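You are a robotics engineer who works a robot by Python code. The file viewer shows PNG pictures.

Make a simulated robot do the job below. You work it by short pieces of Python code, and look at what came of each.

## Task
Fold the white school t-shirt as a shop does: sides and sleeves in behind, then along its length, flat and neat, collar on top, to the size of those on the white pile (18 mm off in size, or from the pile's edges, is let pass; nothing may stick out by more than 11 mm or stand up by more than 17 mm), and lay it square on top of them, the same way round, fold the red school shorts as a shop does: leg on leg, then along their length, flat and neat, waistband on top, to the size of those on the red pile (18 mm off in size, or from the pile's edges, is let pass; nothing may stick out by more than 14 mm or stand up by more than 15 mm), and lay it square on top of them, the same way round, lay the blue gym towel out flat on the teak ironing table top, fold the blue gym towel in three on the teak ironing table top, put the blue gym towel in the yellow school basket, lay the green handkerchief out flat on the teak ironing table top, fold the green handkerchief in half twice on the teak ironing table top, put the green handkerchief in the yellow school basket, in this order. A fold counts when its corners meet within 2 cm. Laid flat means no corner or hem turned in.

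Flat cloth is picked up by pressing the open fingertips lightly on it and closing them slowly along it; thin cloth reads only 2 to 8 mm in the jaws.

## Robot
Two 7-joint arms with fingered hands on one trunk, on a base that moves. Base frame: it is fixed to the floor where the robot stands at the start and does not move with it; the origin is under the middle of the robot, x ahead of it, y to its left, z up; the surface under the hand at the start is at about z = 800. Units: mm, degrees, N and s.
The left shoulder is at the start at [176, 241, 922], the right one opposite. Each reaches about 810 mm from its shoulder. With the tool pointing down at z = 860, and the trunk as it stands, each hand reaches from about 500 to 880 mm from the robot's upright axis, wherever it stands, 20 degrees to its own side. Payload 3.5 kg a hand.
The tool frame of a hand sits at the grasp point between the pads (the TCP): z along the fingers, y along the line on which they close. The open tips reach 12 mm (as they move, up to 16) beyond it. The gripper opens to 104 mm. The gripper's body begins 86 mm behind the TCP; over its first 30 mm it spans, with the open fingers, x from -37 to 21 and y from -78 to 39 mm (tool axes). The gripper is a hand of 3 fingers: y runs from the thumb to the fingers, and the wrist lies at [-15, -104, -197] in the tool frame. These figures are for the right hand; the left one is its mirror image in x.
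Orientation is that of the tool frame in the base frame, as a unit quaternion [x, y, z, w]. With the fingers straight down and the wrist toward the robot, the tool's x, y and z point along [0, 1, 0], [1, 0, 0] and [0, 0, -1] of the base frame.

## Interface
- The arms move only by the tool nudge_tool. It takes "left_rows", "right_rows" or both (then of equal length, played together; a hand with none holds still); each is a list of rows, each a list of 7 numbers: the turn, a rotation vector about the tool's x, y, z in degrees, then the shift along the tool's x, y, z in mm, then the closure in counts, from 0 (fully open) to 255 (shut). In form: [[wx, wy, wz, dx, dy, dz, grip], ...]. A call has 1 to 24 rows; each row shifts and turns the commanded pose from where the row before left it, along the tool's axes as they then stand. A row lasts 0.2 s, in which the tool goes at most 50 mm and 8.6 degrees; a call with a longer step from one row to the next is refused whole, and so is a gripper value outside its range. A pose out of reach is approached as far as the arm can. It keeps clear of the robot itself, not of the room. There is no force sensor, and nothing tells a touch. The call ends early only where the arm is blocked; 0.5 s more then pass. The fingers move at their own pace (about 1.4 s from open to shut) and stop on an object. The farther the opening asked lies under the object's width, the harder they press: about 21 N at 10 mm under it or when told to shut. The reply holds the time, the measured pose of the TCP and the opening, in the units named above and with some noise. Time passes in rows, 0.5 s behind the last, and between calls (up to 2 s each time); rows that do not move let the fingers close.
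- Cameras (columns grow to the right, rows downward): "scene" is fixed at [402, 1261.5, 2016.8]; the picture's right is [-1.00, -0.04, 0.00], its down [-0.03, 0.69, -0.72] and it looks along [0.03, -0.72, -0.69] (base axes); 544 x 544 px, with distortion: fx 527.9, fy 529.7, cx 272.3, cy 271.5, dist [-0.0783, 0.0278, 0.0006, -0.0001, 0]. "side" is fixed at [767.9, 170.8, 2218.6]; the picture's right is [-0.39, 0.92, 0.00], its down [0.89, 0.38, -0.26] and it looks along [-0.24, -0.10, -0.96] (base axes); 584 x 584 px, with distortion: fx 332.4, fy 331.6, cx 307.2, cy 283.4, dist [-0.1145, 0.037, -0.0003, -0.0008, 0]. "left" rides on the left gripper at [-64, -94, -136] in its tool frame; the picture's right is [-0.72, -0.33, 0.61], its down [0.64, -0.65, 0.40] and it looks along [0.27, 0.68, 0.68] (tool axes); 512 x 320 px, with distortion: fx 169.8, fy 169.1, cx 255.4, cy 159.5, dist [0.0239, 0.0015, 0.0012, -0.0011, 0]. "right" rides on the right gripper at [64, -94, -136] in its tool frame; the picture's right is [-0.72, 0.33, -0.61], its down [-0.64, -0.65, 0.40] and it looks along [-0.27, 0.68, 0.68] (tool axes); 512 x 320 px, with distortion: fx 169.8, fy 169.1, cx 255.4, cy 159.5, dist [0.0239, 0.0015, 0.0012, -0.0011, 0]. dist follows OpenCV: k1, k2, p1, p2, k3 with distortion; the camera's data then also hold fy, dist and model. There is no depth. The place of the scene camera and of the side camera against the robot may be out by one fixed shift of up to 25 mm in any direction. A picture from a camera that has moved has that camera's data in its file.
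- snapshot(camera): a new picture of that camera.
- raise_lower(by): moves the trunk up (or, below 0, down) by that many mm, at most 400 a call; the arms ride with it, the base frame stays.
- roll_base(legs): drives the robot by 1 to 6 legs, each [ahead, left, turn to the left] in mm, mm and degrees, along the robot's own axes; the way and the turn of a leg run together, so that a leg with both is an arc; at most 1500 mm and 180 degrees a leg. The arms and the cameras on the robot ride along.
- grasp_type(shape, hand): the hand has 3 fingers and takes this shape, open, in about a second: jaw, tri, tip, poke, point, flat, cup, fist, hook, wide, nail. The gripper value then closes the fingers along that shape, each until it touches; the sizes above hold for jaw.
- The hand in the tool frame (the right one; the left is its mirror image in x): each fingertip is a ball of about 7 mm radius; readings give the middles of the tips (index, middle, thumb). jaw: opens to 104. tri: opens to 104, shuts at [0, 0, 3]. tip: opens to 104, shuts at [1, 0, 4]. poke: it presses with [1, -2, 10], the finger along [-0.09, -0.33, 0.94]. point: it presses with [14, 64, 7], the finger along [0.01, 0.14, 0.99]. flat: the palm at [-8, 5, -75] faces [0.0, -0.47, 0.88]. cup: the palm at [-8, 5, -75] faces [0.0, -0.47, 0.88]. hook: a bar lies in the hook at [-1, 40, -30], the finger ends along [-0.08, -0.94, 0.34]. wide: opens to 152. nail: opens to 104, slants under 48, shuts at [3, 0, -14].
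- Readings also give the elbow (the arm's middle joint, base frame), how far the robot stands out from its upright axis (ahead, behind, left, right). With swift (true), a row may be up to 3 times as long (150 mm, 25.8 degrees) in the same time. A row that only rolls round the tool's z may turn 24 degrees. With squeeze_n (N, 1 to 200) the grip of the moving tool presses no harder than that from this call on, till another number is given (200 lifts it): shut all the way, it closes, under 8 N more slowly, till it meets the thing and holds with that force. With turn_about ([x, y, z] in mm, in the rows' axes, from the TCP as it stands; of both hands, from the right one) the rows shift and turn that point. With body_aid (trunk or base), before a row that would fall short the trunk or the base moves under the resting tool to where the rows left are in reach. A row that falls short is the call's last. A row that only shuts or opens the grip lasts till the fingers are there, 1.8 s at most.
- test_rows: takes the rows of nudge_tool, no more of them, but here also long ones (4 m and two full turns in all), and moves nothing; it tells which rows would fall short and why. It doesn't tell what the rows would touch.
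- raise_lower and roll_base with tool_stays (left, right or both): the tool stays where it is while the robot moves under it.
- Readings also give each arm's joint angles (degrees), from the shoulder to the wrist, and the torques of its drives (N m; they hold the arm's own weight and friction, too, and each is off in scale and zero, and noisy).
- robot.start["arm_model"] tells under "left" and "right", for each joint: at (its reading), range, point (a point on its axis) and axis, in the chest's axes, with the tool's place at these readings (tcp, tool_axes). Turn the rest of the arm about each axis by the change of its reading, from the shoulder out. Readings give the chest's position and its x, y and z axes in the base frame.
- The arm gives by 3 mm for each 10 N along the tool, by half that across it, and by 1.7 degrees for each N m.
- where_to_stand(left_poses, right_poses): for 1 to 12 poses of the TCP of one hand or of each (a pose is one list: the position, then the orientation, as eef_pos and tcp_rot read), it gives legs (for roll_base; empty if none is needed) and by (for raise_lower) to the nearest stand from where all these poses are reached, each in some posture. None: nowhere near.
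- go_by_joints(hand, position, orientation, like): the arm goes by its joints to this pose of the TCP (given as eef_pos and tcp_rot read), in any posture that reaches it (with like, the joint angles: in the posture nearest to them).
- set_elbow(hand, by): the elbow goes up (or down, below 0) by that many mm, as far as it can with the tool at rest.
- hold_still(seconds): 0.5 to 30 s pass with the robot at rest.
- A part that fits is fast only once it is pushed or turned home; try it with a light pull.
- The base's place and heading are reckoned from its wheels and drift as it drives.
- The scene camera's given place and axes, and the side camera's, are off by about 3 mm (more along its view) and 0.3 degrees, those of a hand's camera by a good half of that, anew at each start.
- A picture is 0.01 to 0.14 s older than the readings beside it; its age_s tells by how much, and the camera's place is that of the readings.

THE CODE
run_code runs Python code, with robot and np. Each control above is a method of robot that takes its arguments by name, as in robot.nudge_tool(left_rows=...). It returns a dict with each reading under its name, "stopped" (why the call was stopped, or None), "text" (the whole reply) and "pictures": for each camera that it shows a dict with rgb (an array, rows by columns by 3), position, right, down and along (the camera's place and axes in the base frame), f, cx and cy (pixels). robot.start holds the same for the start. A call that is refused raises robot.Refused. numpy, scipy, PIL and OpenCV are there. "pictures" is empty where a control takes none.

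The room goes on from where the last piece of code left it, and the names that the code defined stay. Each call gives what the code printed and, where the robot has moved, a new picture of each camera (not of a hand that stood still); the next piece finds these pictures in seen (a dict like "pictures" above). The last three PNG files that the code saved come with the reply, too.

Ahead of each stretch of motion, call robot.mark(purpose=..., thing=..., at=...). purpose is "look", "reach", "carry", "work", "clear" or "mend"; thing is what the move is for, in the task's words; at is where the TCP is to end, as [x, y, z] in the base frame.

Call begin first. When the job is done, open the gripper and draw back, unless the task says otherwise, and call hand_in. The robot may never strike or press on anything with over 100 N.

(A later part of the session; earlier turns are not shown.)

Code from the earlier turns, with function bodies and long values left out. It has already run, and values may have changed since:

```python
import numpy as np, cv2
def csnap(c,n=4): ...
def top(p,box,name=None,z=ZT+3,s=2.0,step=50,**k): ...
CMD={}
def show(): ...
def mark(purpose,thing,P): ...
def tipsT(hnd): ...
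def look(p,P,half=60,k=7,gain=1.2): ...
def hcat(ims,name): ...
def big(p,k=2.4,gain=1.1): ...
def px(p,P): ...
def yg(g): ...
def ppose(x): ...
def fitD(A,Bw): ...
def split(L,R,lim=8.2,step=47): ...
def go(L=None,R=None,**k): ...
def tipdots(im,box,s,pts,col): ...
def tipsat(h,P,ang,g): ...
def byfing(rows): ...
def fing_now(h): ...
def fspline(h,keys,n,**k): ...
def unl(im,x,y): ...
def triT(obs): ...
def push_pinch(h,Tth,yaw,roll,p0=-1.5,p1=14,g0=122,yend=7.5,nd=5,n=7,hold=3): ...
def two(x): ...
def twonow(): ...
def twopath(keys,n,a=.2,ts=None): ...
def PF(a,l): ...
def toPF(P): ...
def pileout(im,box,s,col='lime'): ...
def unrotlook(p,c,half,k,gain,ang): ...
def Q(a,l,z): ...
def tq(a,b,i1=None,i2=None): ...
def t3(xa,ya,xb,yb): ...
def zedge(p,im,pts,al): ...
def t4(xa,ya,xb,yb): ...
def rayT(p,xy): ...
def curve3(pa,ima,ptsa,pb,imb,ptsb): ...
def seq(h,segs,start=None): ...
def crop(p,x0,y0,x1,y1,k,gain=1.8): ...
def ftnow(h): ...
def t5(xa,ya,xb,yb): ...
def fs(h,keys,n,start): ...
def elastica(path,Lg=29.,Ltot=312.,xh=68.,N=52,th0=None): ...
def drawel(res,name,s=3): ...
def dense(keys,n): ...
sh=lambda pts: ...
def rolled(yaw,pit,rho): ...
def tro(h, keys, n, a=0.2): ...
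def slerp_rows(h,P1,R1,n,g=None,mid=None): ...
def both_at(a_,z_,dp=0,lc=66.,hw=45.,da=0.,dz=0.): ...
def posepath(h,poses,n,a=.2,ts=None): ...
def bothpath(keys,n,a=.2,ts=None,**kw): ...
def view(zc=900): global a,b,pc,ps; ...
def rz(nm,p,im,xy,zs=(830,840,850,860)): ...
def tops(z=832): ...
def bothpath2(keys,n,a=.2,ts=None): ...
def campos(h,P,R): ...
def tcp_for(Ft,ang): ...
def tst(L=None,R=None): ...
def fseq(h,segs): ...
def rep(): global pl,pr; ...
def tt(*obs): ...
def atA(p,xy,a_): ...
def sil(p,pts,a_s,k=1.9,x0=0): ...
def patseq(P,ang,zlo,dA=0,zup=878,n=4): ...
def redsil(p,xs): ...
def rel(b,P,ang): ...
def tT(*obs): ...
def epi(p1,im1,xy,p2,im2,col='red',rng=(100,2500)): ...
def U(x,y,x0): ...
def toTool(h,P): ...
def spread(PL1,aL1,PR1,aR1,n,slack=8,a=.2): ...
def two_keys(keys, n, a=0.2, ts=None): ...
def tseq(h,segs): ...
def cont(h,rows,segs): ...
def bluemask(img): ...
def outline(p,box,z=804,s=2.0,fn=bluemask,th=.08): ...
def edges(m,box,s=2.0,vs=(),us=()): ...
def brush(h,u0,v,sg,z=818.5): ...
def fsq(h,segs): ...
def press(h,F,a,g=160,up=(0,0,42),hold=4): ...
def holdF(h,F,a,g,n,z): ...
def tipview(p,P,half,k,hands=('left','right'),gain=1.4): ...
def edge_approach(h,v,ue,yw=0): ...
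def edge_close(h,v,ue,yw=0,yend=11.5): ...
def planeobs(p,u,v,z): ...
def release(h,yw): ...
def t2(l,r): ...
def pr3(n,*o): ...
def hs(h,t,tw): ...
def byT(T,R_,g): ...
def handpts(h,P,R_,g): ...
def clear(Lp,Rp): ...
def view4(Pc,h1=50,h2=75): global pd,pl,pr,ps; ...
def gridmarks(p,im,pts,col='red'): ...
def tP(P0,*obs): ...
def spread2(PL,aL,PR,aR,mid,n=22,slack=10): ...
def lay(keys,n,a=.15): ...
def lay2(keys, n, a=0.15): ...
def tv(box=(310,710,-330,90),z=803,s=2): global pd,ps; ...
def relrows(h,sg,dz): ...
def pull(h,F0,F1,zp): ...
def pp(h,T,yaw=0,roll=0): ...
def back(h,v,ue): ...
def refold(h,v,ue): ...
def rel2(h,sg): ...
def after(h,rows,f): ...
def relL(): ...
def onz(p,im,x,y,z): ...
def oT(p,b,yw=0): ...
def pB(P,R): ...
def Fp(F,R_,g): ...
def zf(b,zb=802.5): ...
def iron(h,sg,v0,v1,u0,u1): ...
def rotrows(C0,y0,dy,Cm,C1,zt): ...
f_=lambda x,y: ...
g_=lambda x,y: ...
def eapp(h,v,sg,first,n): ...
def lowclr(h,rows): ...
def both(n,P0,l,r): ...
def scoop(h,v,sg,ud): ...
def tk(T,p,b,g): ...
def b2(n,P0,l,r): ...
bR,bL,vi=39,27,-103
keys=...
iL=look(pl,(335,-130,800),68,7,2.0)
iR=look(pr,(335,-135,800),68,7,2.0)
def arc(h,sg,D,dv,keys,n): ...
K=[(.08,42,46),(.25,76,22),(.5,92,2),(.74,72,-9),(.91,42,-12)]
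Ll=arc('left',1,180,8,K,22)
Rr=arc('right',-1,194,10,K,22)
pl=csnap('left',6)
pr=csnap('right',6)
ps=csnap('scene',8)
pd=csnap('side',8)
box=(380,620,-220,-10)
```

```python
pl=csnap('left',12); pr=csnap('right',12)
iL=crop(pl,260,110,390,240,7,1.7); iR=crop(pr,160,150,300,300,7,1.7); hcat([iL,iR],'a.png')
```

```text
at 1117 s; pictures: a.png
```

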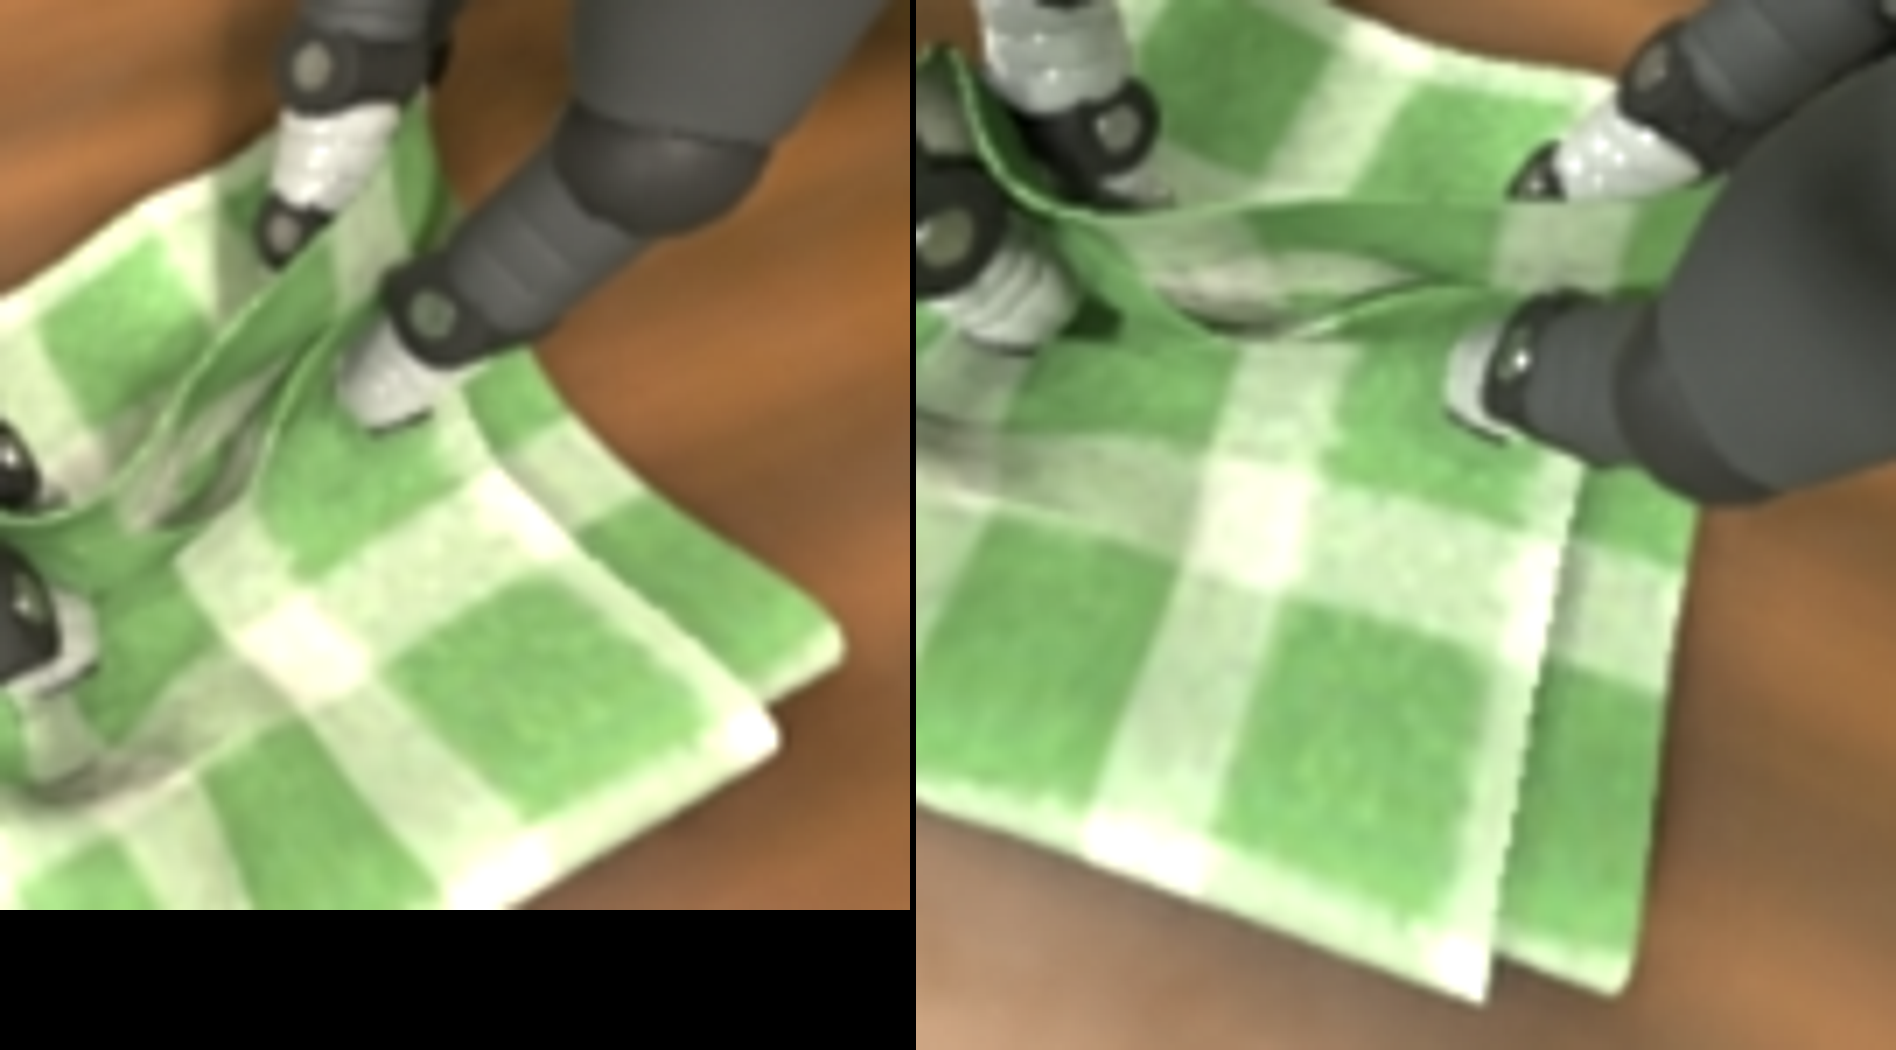

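```python
def b3(n,P0,l,r):
    X=tP(P0,(pl,iL,*l),(pr,iR,r[0]-916,r[1])); print(n,X); return X[0]
b3('inner end S1 L',(510,-140,870),(330,228),(1505,203)); b3('inner end S1 R',(510,-155,870),(385,160),(1638,203))
b3('inner end S2 R',(500,-110,870),(160,432),(1245,210)); 
b3('outer end S5 L',(495,-110,860),(178,568),(1245,343)); b3('outer end S5 R',(495,-125,860),(245,488),(1340,335))
b3('outer T2 S5',(465,-120,820),(305,650),(1250,520)); b3('outer T2 hem near',(465,-165,820),(590,560),(1542,665)); b3('inner T2 hem near',(465,-185,820),(650,492),(1662,692))
b3('outer T2 hem far',(475,-165,820),(500,465),(1565,545)); b3('inner T2 hem far',(475,-185,820),(572,418),(1683,570))
b3('outer crease corner',(430,-165,820),(778,740),(1482,1000)); b3('inner crease corner',(430,-185,820),(845,645),(1622,992))
print(np.round(tipsT('left'),1),np.round(tipsT('right'),1))
```

```text
inner end S1 L (array([ 515.6, -134.6,  865.5]), np.float64(0.9))
inner end S1 R (array([ 526.3, -150.8,  859.7]), np.float64(0.9))
inner end S2 R (array([ 504.3, -101.4,  851.7]), np.float64(0.2))
outer end S5 L (array([ 497.5, -101. ,  811.6]), np.float64(0.1))
outer end S5 R (array([ 502.4, -115.9,  820.9]), np.float64(0.0))
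outer T2 S5 (array([ 475.7, -114.4,  807.6]), np.float64(1.4))
outer T2 hem near (array([ 473.2, -165.3,  803.9]), np.float64(0.3))
inner T2 hem near (array([ 479. , -184.9,  797.5]), np.float64(1.1))
outer T2 hem far (array([ 491.7, -161.6,  805.7]), np.float64(1.1))
inner T2 hem far (array([ 497.2, -182.2,  797.3]), np.float64(0.8))
outer crease corner (array([ 435.2, -173.2,  802.4]), np.float64(2.6))
inner crease corner (array([ 443. , -190.8,  803.9]), np.float64(2.6))
[[501.  -81.9 841.8]
 [499.7 -66.  834.4]
 [486.4 -75.6 843.2]] [[ 515.5 -135.3  840. ]
 [ 515.2 -151.9  832. ]
 [ 501.3 -142.3  840.1]]
at 1117 s; pictures: none, as the robot has not moved
```

```python
Ll=posepath('left',[(np.array([508,-77,834.]),oT(-12,-27),255),(np.array([514,-78,823.]),oT(-12,-27),255)],7,a=.25)
Rr=posepath('right',[(np.array([524,-144,835.]),oT(-12,27),255),(np.array([530,-145,825.]),oT(-12,27),255)],7,a=.25)
mark('work','green handkerchief',Ll[-1][0])
go(Ll,Rr); show()
pl=csnap('left',12); pr=csnap('right',12)
iL=crop(pl,225,100,405,300,5,1.6); iR=crop(pr,110,120,300,320,5,1.6); hcat([iL,iR],'a.png')
ps=csnap('scene',8); pd=csnap('side',8)
box=(400,600,-220,-10)
hcat([top(pd,box,None,z=805,s=4,gain=1.3,step=20),top(ps,box,None,z=805,s=4,gain=1.3,step=20)],'b.png')
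hcat([top(pl,box,None,z=803,s=4,gain=1.5,step=20),top(pr,box,None,z=803,s=4,gain=1.5,step=20)],'c.png')
```

```text
left P [513.2 -76.5 824.1] ypr [  5.8 -13.2 -26.6] w 0.2 meas-cmd [-0.8  1.5  1.1] tips [[-6.5, 4.6, 4.7], [11.0, 4.8, 4.1], [-0.2, -10.0, 3.3]] tipz [815.  807.6 816.4]
     q [77.3, 25.6, -80.8, 76.9, 61.9, -50.3, 65.9] tau [12.81, 1.26, 5.54, 1.0, -0.2, 0.13, -0.09]
right P [ 530.6 -146.5  822.8] ypr [ -6.  -13.3  26.5] w 0.1 meas-cmd [ 0.6 -1.5 -2.2] tips [[7.0, 3.2, 4.2], [-11.4, 4.5, 3.7], [-0.5, -10.7, 3.5]] tipz [814.6 806.6 814.7]
     q [59.1, 9.4, -41.7, 68.5, 40.1, -68.1, 45.4] tau [20.81, -0.64, 2.46, 5.32, -0.35, 0.77, 0.06]
at 1119 s; pictures: scene, right, left, side, a.png, b.png, c.png
```

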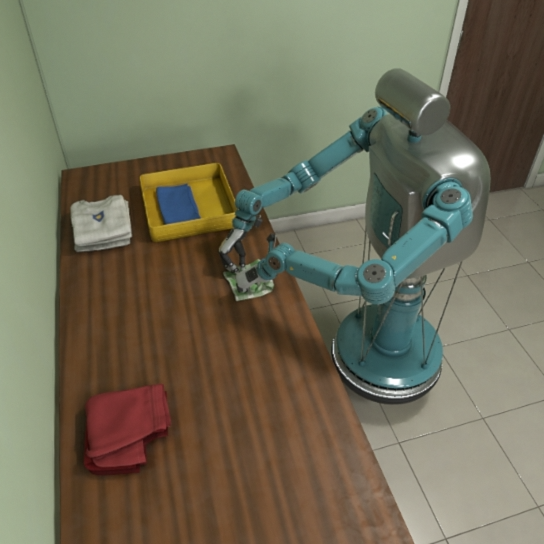

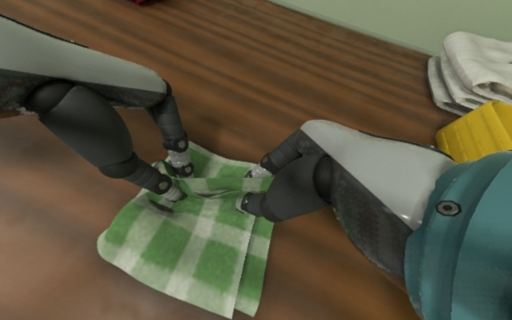

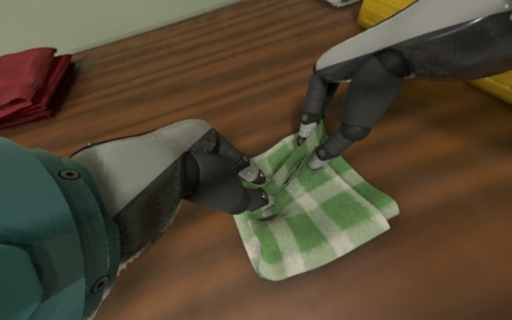

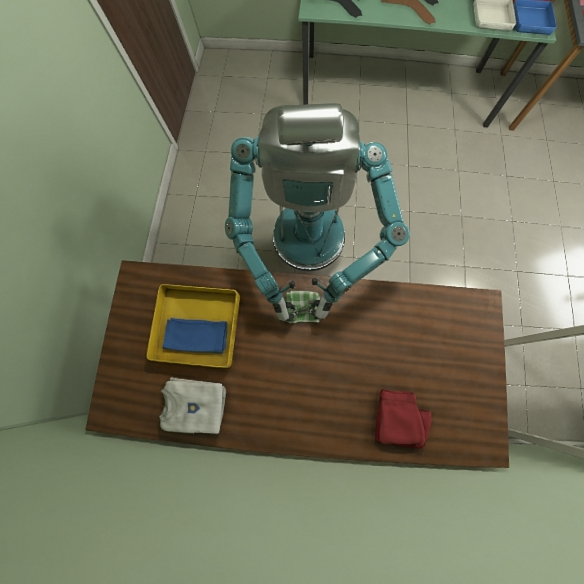

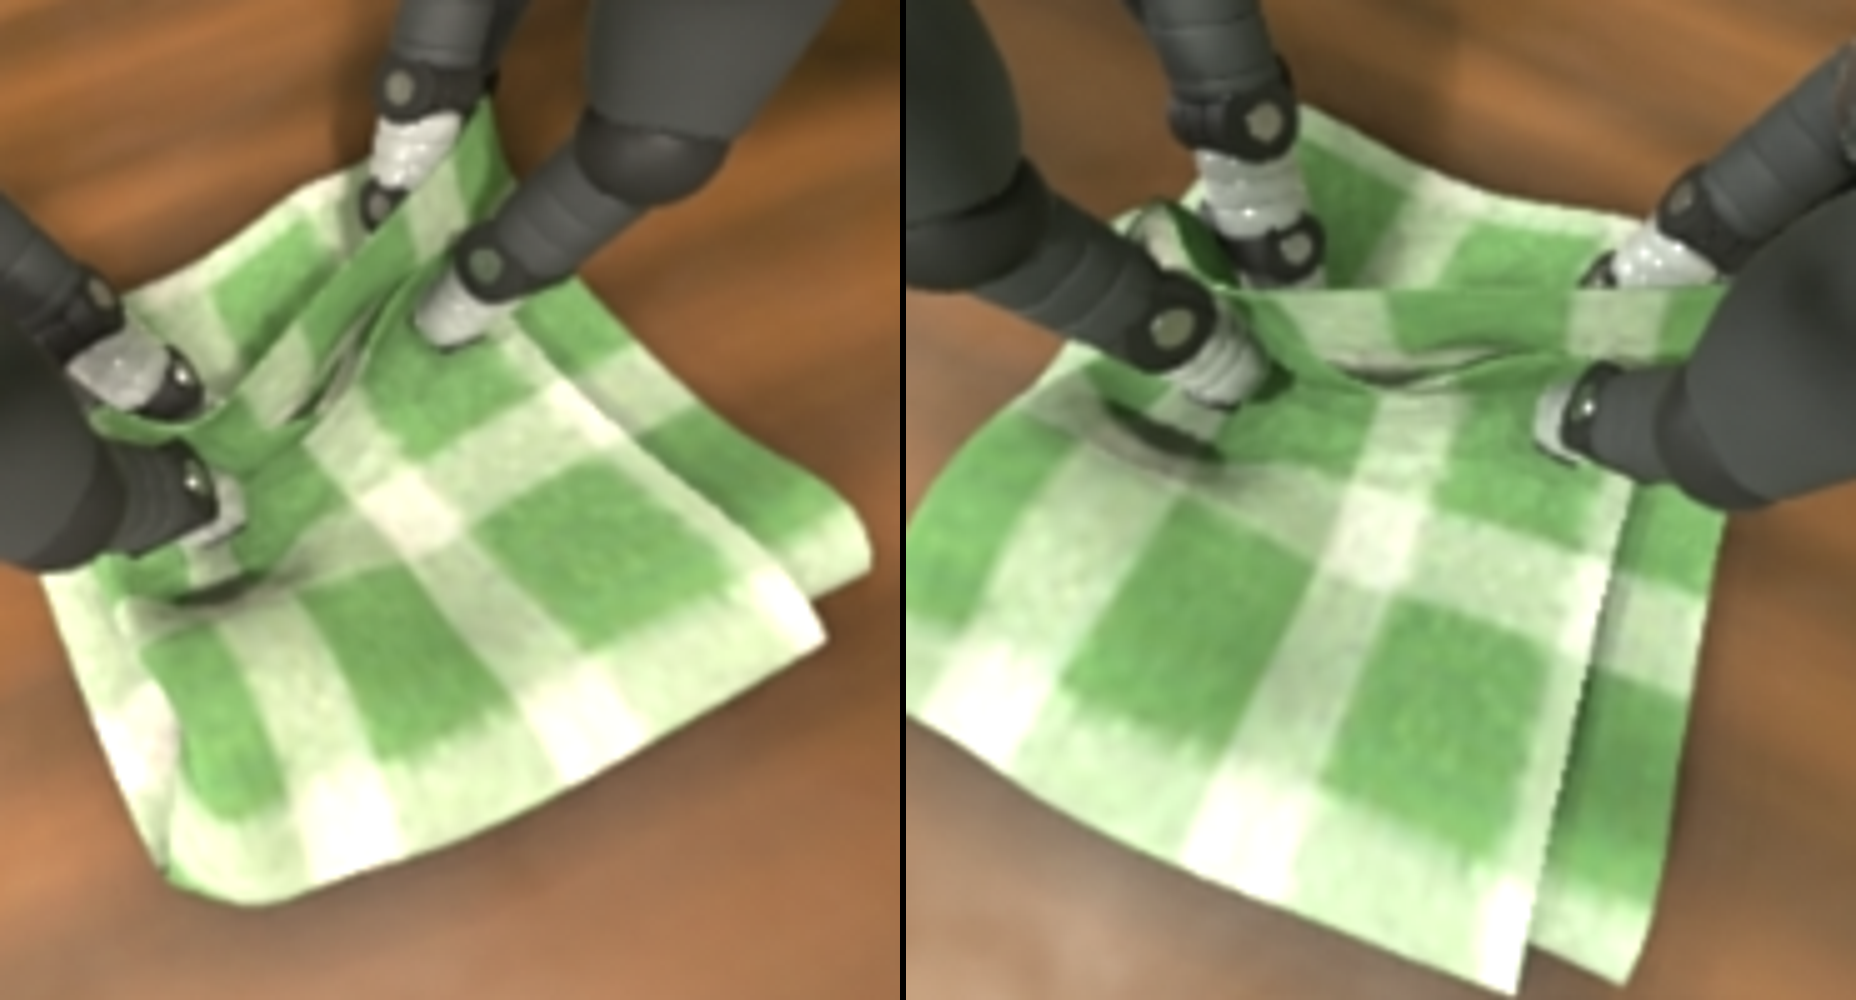

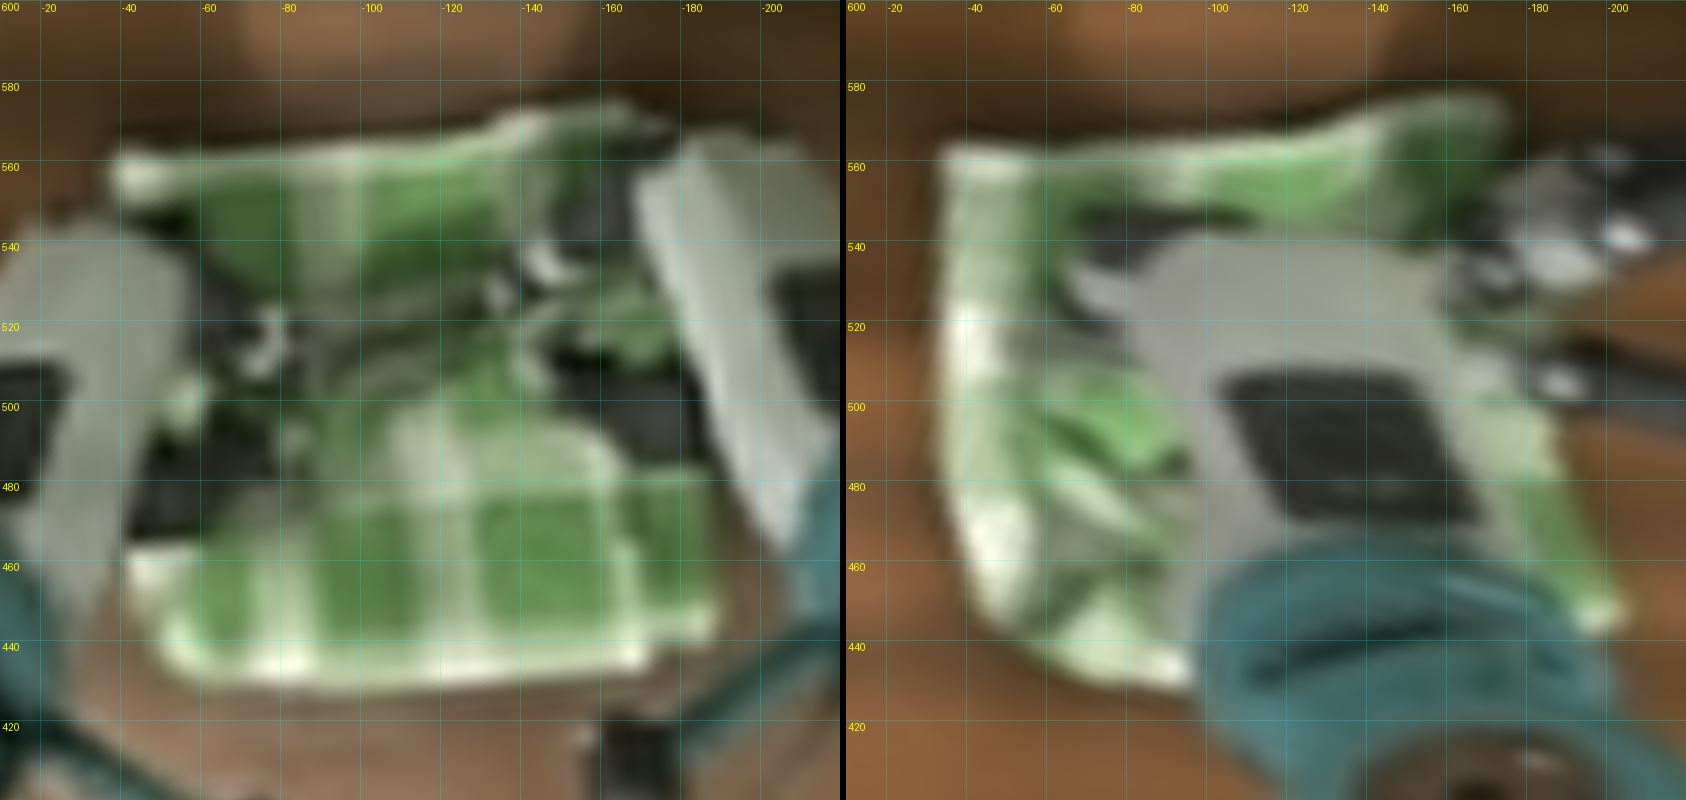

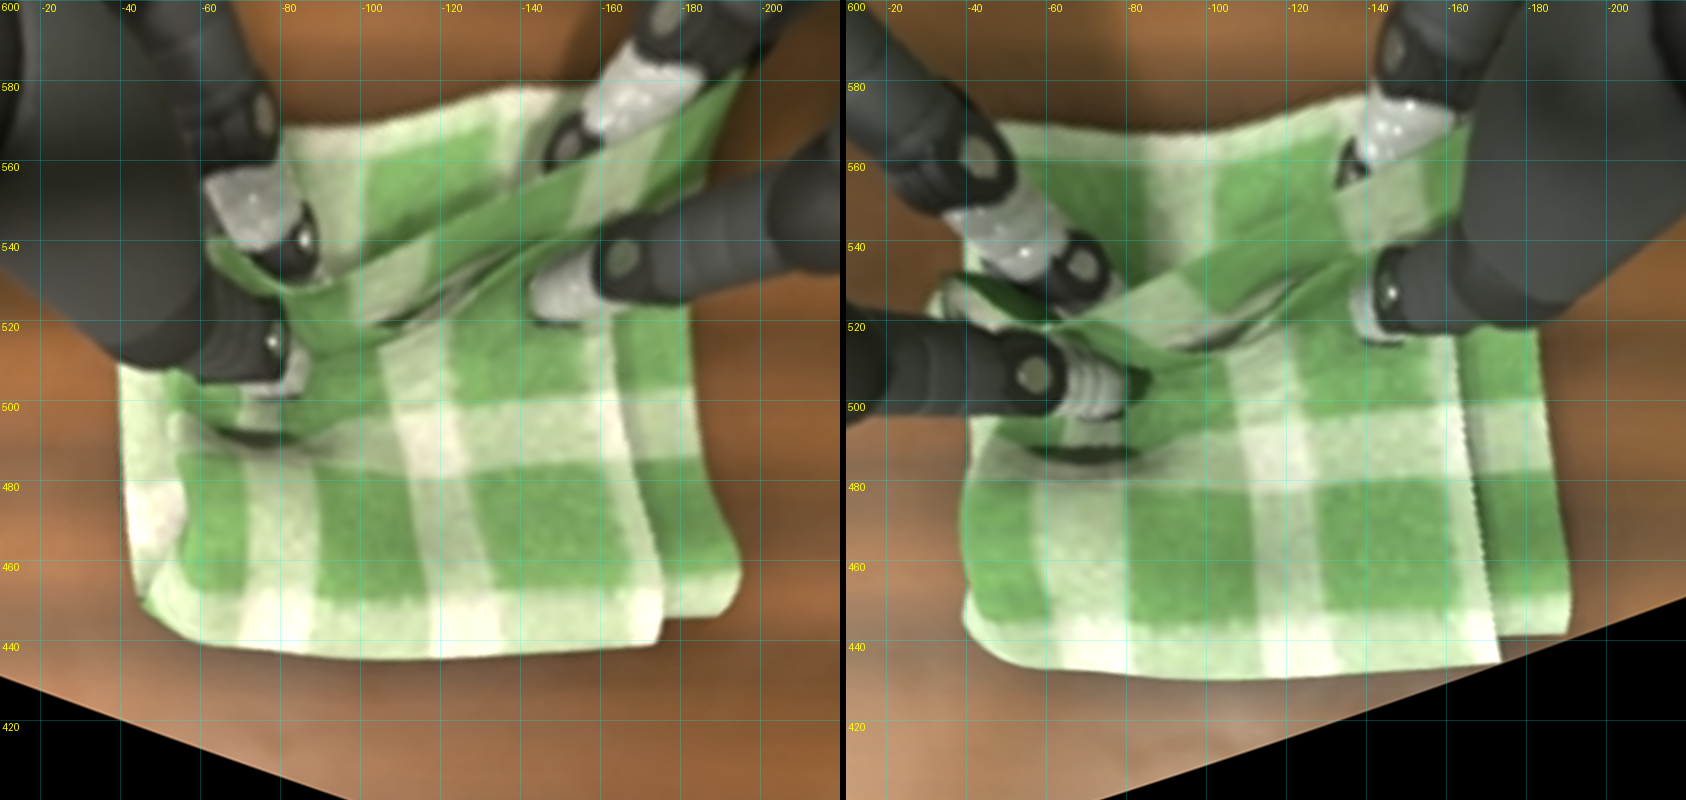

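```python
Ll=posepath('left',[(CMD['left'][0]+[3,0,1],oT(-4,-27),255)],3,a=.2)
R1=posepath('right',[(CMD['right'][0]+[3,0,0],oT(-12,27),255)],3,a=.2)
P_,R_,_=R1[-1]; T0=P_+R_@np.array([0,-10.5,3.3]); print(T0)
R2=[(T0+[0,0,dz]-oT(p,27)@np.array([0,-max(10.5,yg(g)),3.3]),oT(p,27),g) for g,p,dz in((235,-10,0),(212,-6,0),(188,-2,0),(164,2,0),(140,4,0),(125,5,0),(125,5,0))]
mark('clear','green handkerchief',R2[-1][0])
go(Ll,R1+R2); show()
pl=csnap('left',12); pr=csnap('right',12)
iL=look(pl,(520,-130,820),85,5,1.6); iR=look(pr,(520,-120,820),85,5,1.6); hcat([iL,iR],'a.png')
hcat([top(pl,box,None,z=803,s=4,gain=1.5,step=20),top(pr,box,None,z=803,s=4,gain=1.5,step=20)],'c.png')
```

```text
[ 522.11812297 -143.50183135  824.3070043 ]
left P [516.7 -75.1 824. ] ypr [  2.1  -4.5 -26.8] w 0.2 meas-cmd [-0.3  2.9 -0. ] tips [[-6.5, 4.6, 4.7], [11.0, 4.8, 4.1], [-0.2, -10.0, 3.3]] tipz [815.4 808.1 814.9]
     q [75.3, 27.9, -81.1, 82.8, 49.8, -46.8, 72.9] tau [12.21, 0.36, 6.15, 1.96, -0.27, 0.55, 0.0]
right P [ 556.2 -147.7  828.6] ypr [ 2.6  5.6 27. ] w 50.1 meas-cmd [ 0.2 -2.7 -1.6] tips [[5.9, 33.2, 4.2], [-10.3, 32.7, 3.7], [0.1, -33.8, 2.0]] tipz [823.5 816.5 816.9]
     q [53.8, 11.8, -42.5, 75.6, 28.6, -54.4, 46.7] tau [19.28, -1.11, 2.2, 5.9, -0.08, 0.88, 0.17]
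at 1121 s; pictures: scene, right, left, side, a.png, c.png
```

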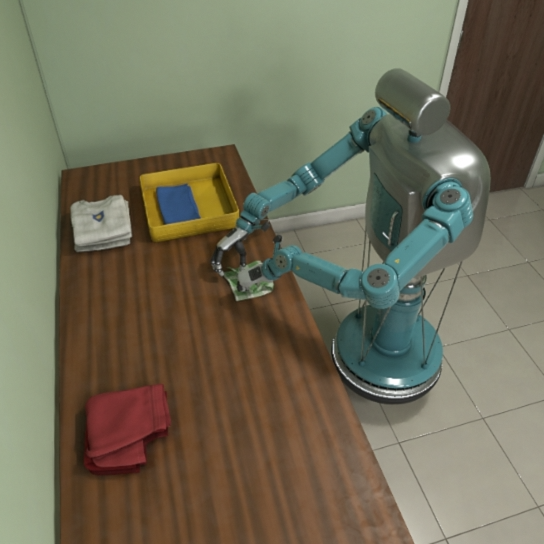

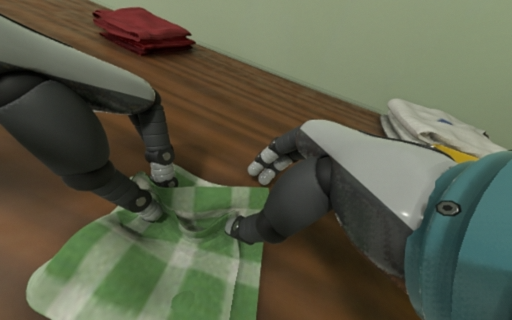

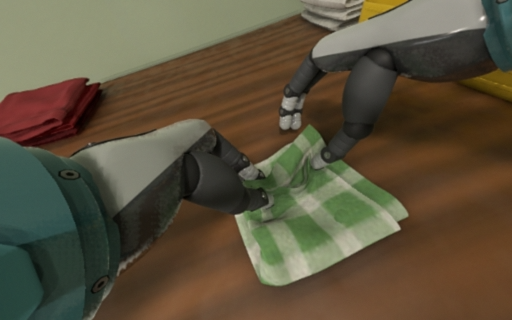

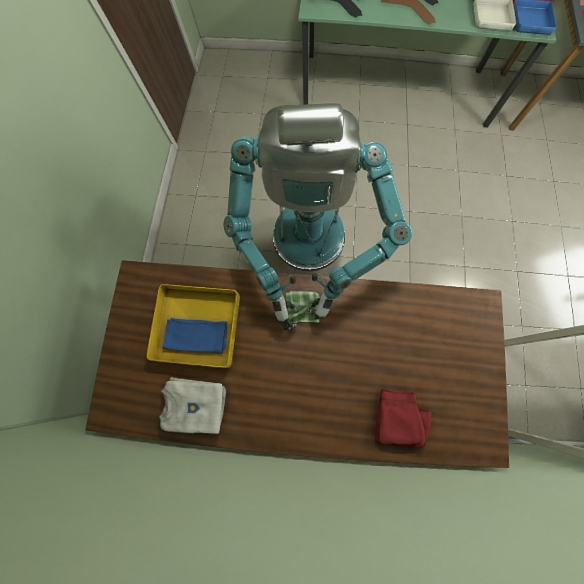

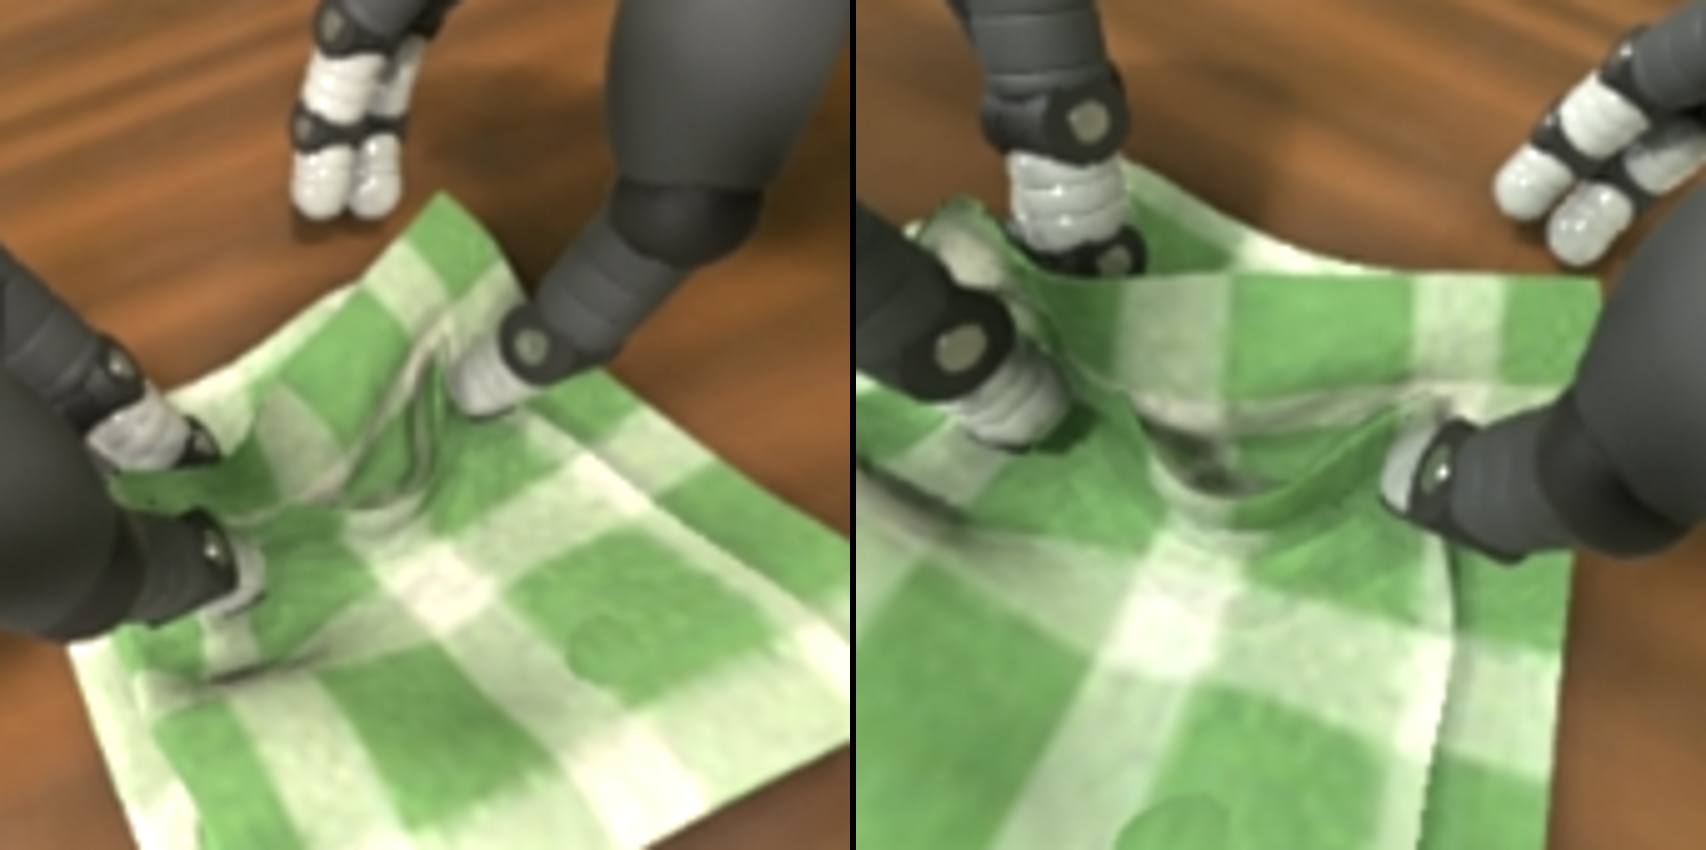

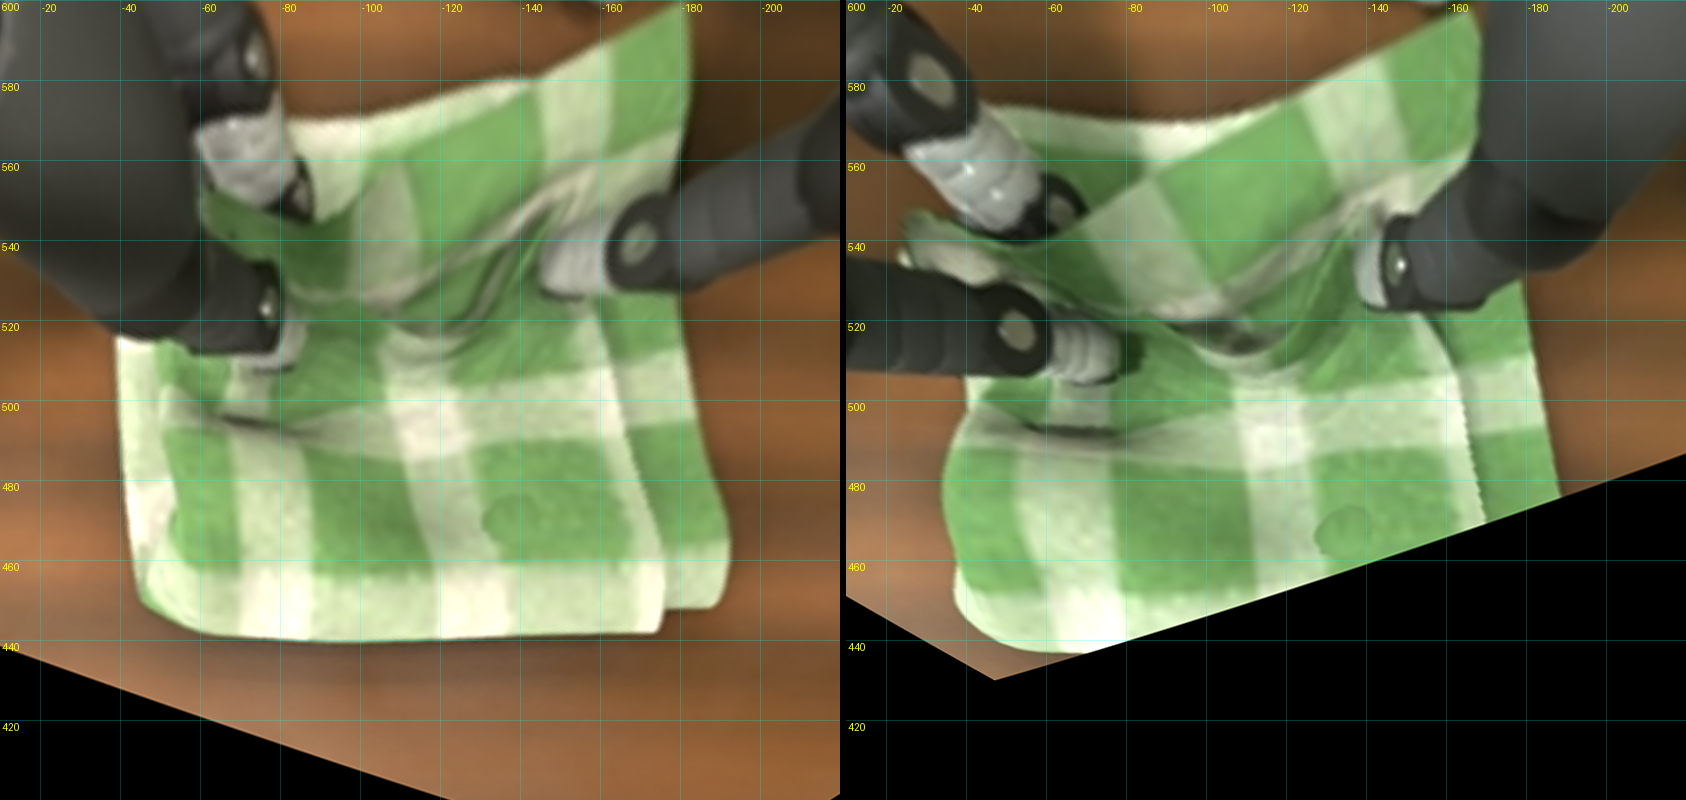

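```python
pl=csnap('left',20); pr=csnap('right',20)
iL=crop(pl,265,115,345,205,11,1.7); iR=crop(pr,170,175,280,260,9,1.7); hcat([iL,iR],'a.png')
print(np.round(tipsT('left'),1),np.round(tipsT('right'),1))
ps=csnap('scene',12); pd=csnap('side',12)
hcat([look(ps,(540,-130,825),25,18,1.4),look(pd,(540,-130,825),18,25,1.6)],'b.png')
```

```text
[[521.2 -83.  822.4]
 [520.9 -67.2 815.1]
 [506.5 -76.8 821.9]] [[ 589.4 -140.5  830.5]
 [ 589.5 -155.1  823.5]
 [ 522.7 -146.7  823.9]]
at 1121 s; pictures: a.png, b.png
```

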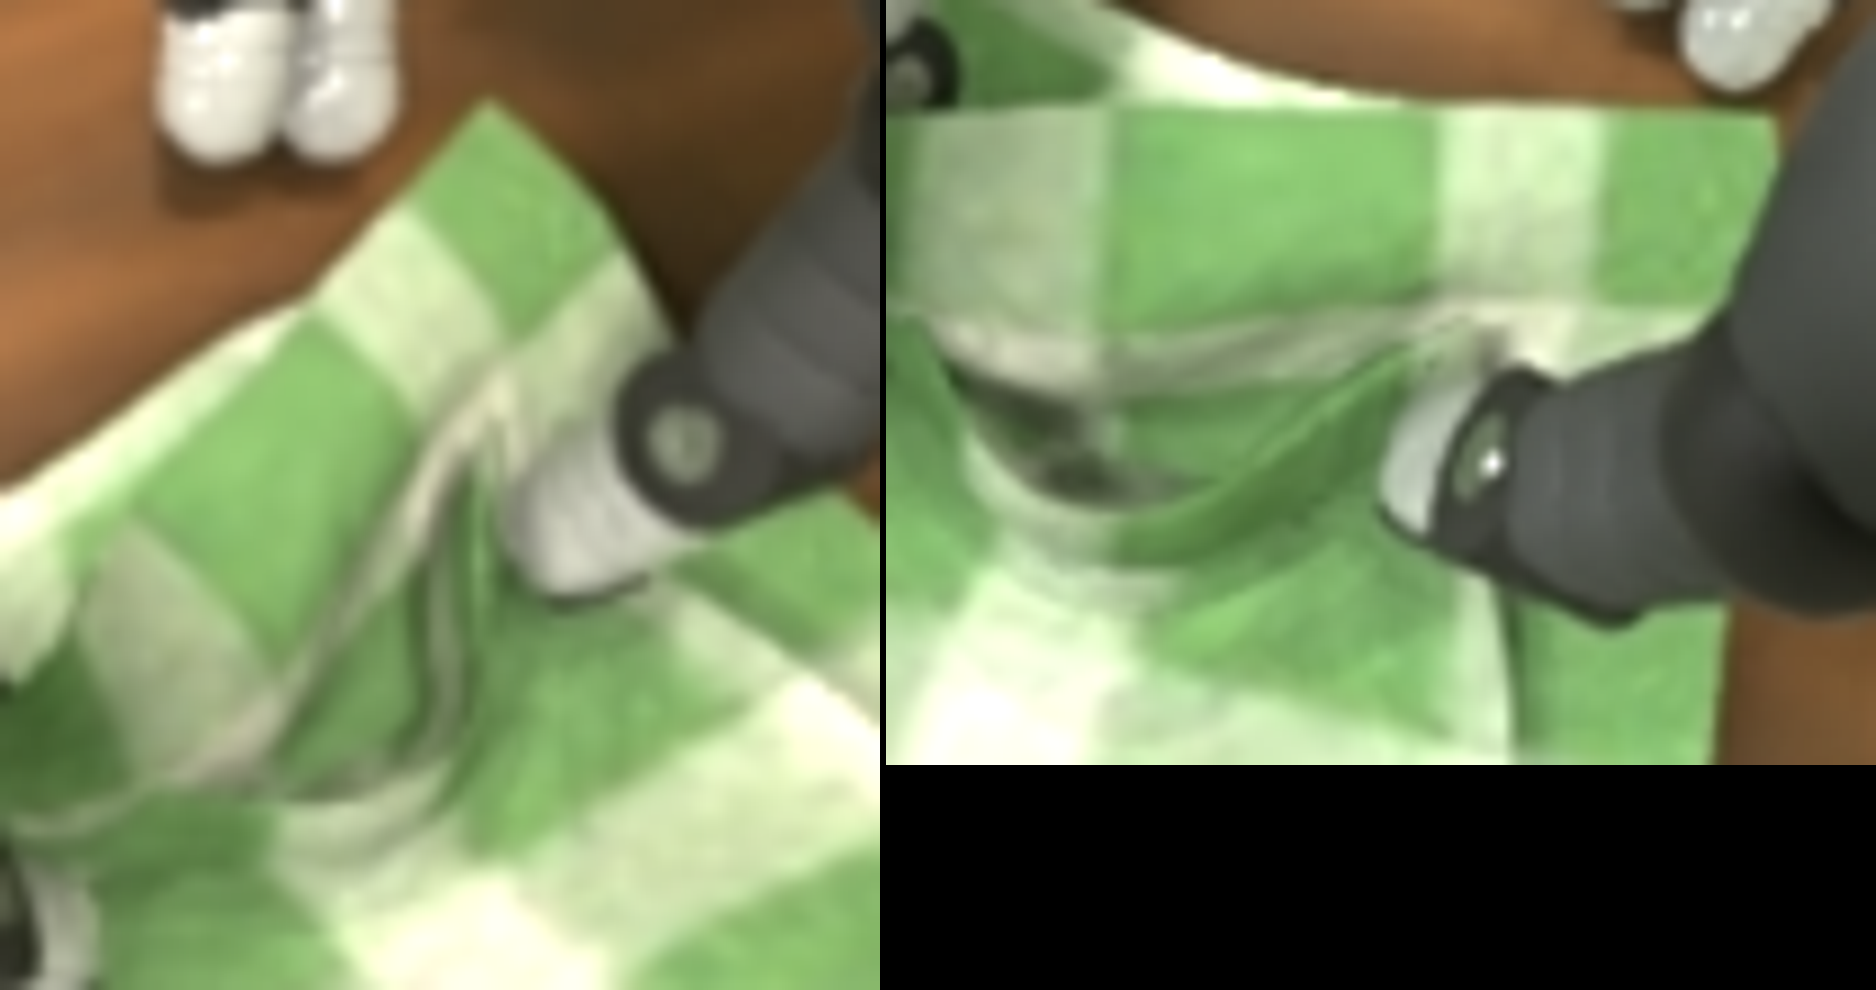

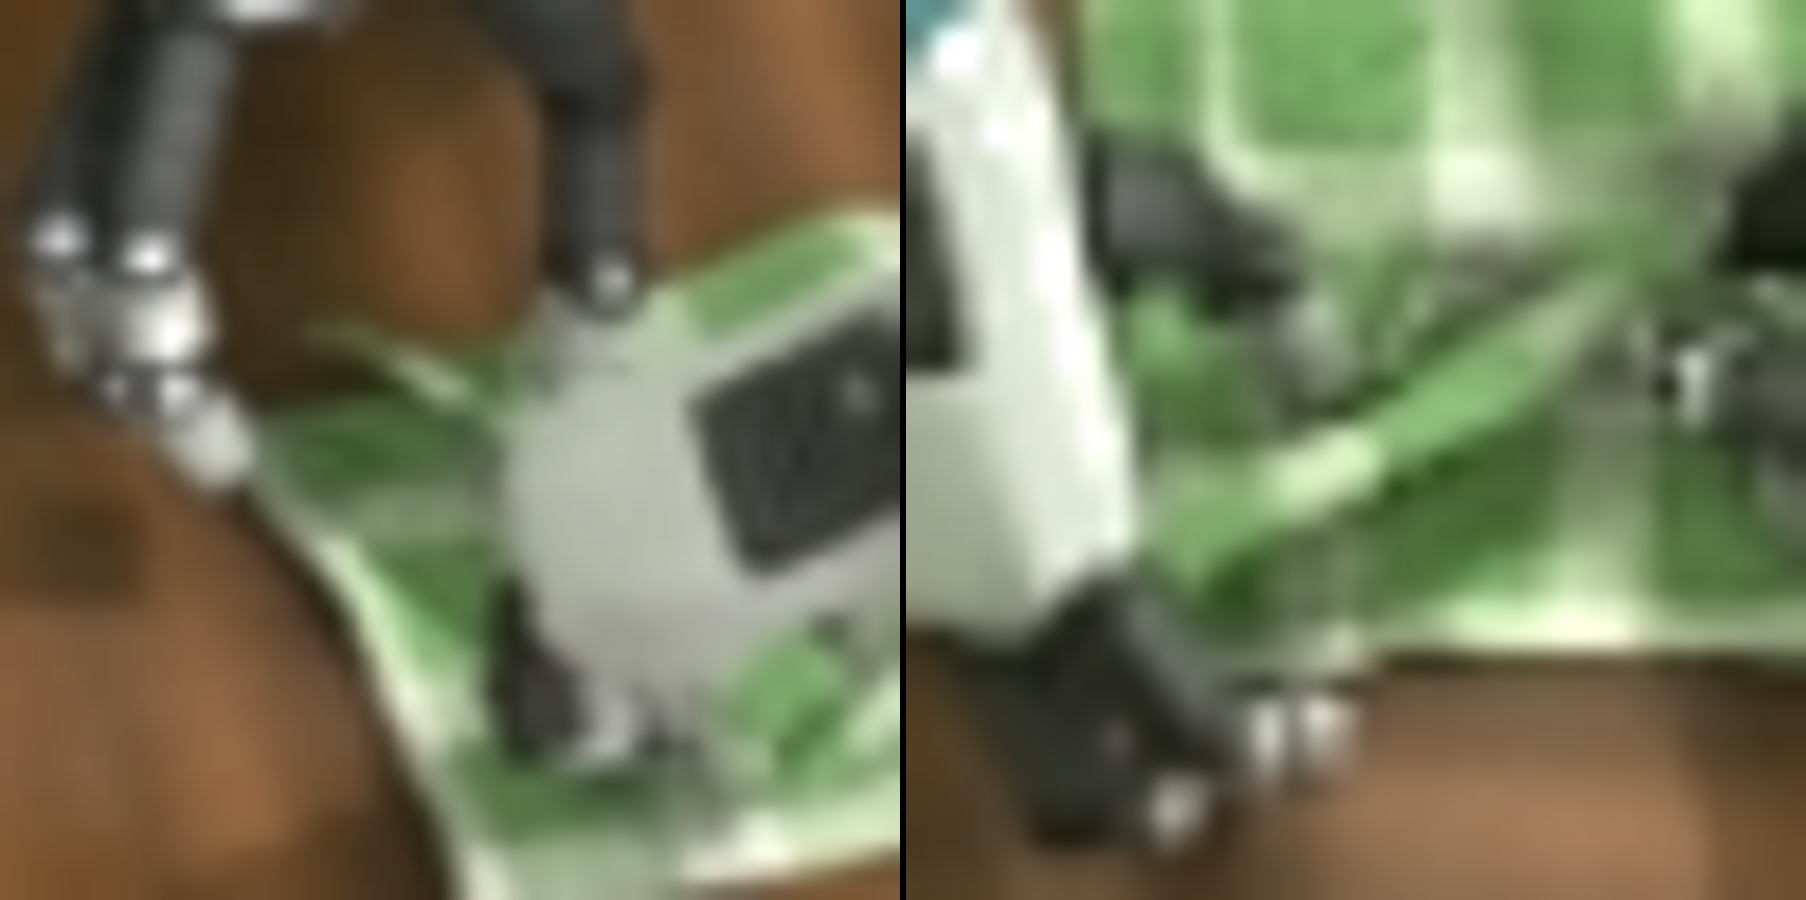

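```python
def b4(n,P0,l,r):
    X=tP(P0,(pl,iL,*l),(pr,iR,r[0]-886,r[1])); print(n,X); return X[0]
b4('TL',(570,-165,830),(488,98),(1775,118)); b4('inner end S1 R',(565,-148,830),(405,205),(1608,110)); b4('inner end S1 L',(560,-132,830),(315,305),(1438,108))
b4('inner end S2 R',(540,-100,840),(125,520),(1115,112))
b4('inner T1far S1R',(548,-152,820),(512,345),(1598,303))
b4('outer lower S5 L',(500,-105,840),(285,868),(1000,555)); b4('outer lower S5 R',(500,-120,840),(458,790),(1120,570))
b4('outer upper S5 R',(500,-120,840),(440,762),(1115,520))
b4('outer tip',(535,-145,835),(497,395),(1475,318))
b4('outer green end',(535,-145,835),(480,460),(1412,348))
b4('outer T2 far hem',(505,-160,808),(790,680),(1512,745))
for P in [(535,-145,835),(500,-115,845)]: print(P,[np.round((np.array(px(p,P))+.5-np.array(im.info['map'][:2]))*im.info['map'][2]) for p,im in((pl,iL),(pr,iR))])
```

```text
TL (array([ 572.5, -163.6,  832.1]), np.float64(0.1))
inner end S1 R (array([ 559.1, -145.4,  836.8]), np.float64(0.3))
inner end S1 L (array([ 547.7, -129.2,  840.5]), np.float64(0.0))
inner end S2 R (array([ 532. , -101.7,  840.8]), np.float64(0.3))
inner T1far S1R (array([ 547.8, -152.7,  820. ]), np.float64(0.5))
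outer lower S5 L (array([ 507.1, -106.1,  802.7]), np.float64(3.5))
outer lower S5 R (array([ 503.7, -121. ,  817.2]), np.float64(1.4))
outer upper S5 R (array([ 505.1, -119.3,  822.7]), np.float64(0.9))
outer tip (array([ 533.1, -141.7,  832.3]), np.float64(1.1))
outer green end (array([ 528.5, -137.2,  830. ]), np.float64(1.0))
outer T2 far hem (array([ 509.3, -161.9,  800.5]), np.float64(0.2))
(535, -145, 835) [array([526., 364.]), array([634., 293.])]
(500, -115, 845) [array([439., 708.]), array([150., 429.])]
at 1121 s; pictures: none, as the robot has not moved
```

```python
Rr=posepath('right',[tk((517,-152,832),5,27,125),tk((508,-178,850),8,30,135)],6,a=.2)
Lp=(CMD['left'][0],CMD['left'][1],255); print(tst(None,Rr),min(clear(Lp,b_)[0] for b_ in Rr))
mark('look','green handkerchief',Rr[-1][0])
go(None,Rr); show()
pl=csnap('left',16); pr=csnap('right',16)
iL=look(pl,(525,-130,822),48,10,1.6); iR=look(pr,(525,-130,822),48,10,1.6); hcat([iL,iR],'a.png')
ps=csnap('scene',12); pd=csnap('side',12)
hcat([look(ps,(540,-130,825),25,18,1.4),top(pd,(440,600,-220,-20),None,z=812,s=5,gain=1.5,step=20)],'b.png')
```

```text
every row is in reach 37
left P [516.7 -75.1 823.9] ypr [  2.1  -4.5 -26.8] w 0.2 meas-cmd [-0.3  2.9 -0.1] tips [[-6.5, 4.6, 4.7], [11.0, 4.8, 4.1], [-0.2, -10.0, 3.3]] tipz [815.3 808.  814.8]
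     q [75.2, 27.9, -81.1, 82.8, 49.8, -46.8, 72.9] tau [12.31, 0.89, 6.28, 1.8, -0.31, 0.5, 0.06]
right P [ 540.1 -180.6  857.3] ypr [ 4.5  9.  29.8] w 49.0 meas-cmd [ 0.6 -1.1  0.3] tips [[5.3, 32.1, 4.0], [-11.0, 31.7, 4.3], [-0.4, -33.0, 3.0]] tipz [853.9 845.5 843. ]
     q [49.5, 19.3, -38.9, 87.4, 32.2, -55.0, 46.5] tau [17.29, -0.49, 2.63, 5.28, -0.03, 1.1, 0.08]
at 1123 s; pictures: scene, right, side, a.png, b.png
```

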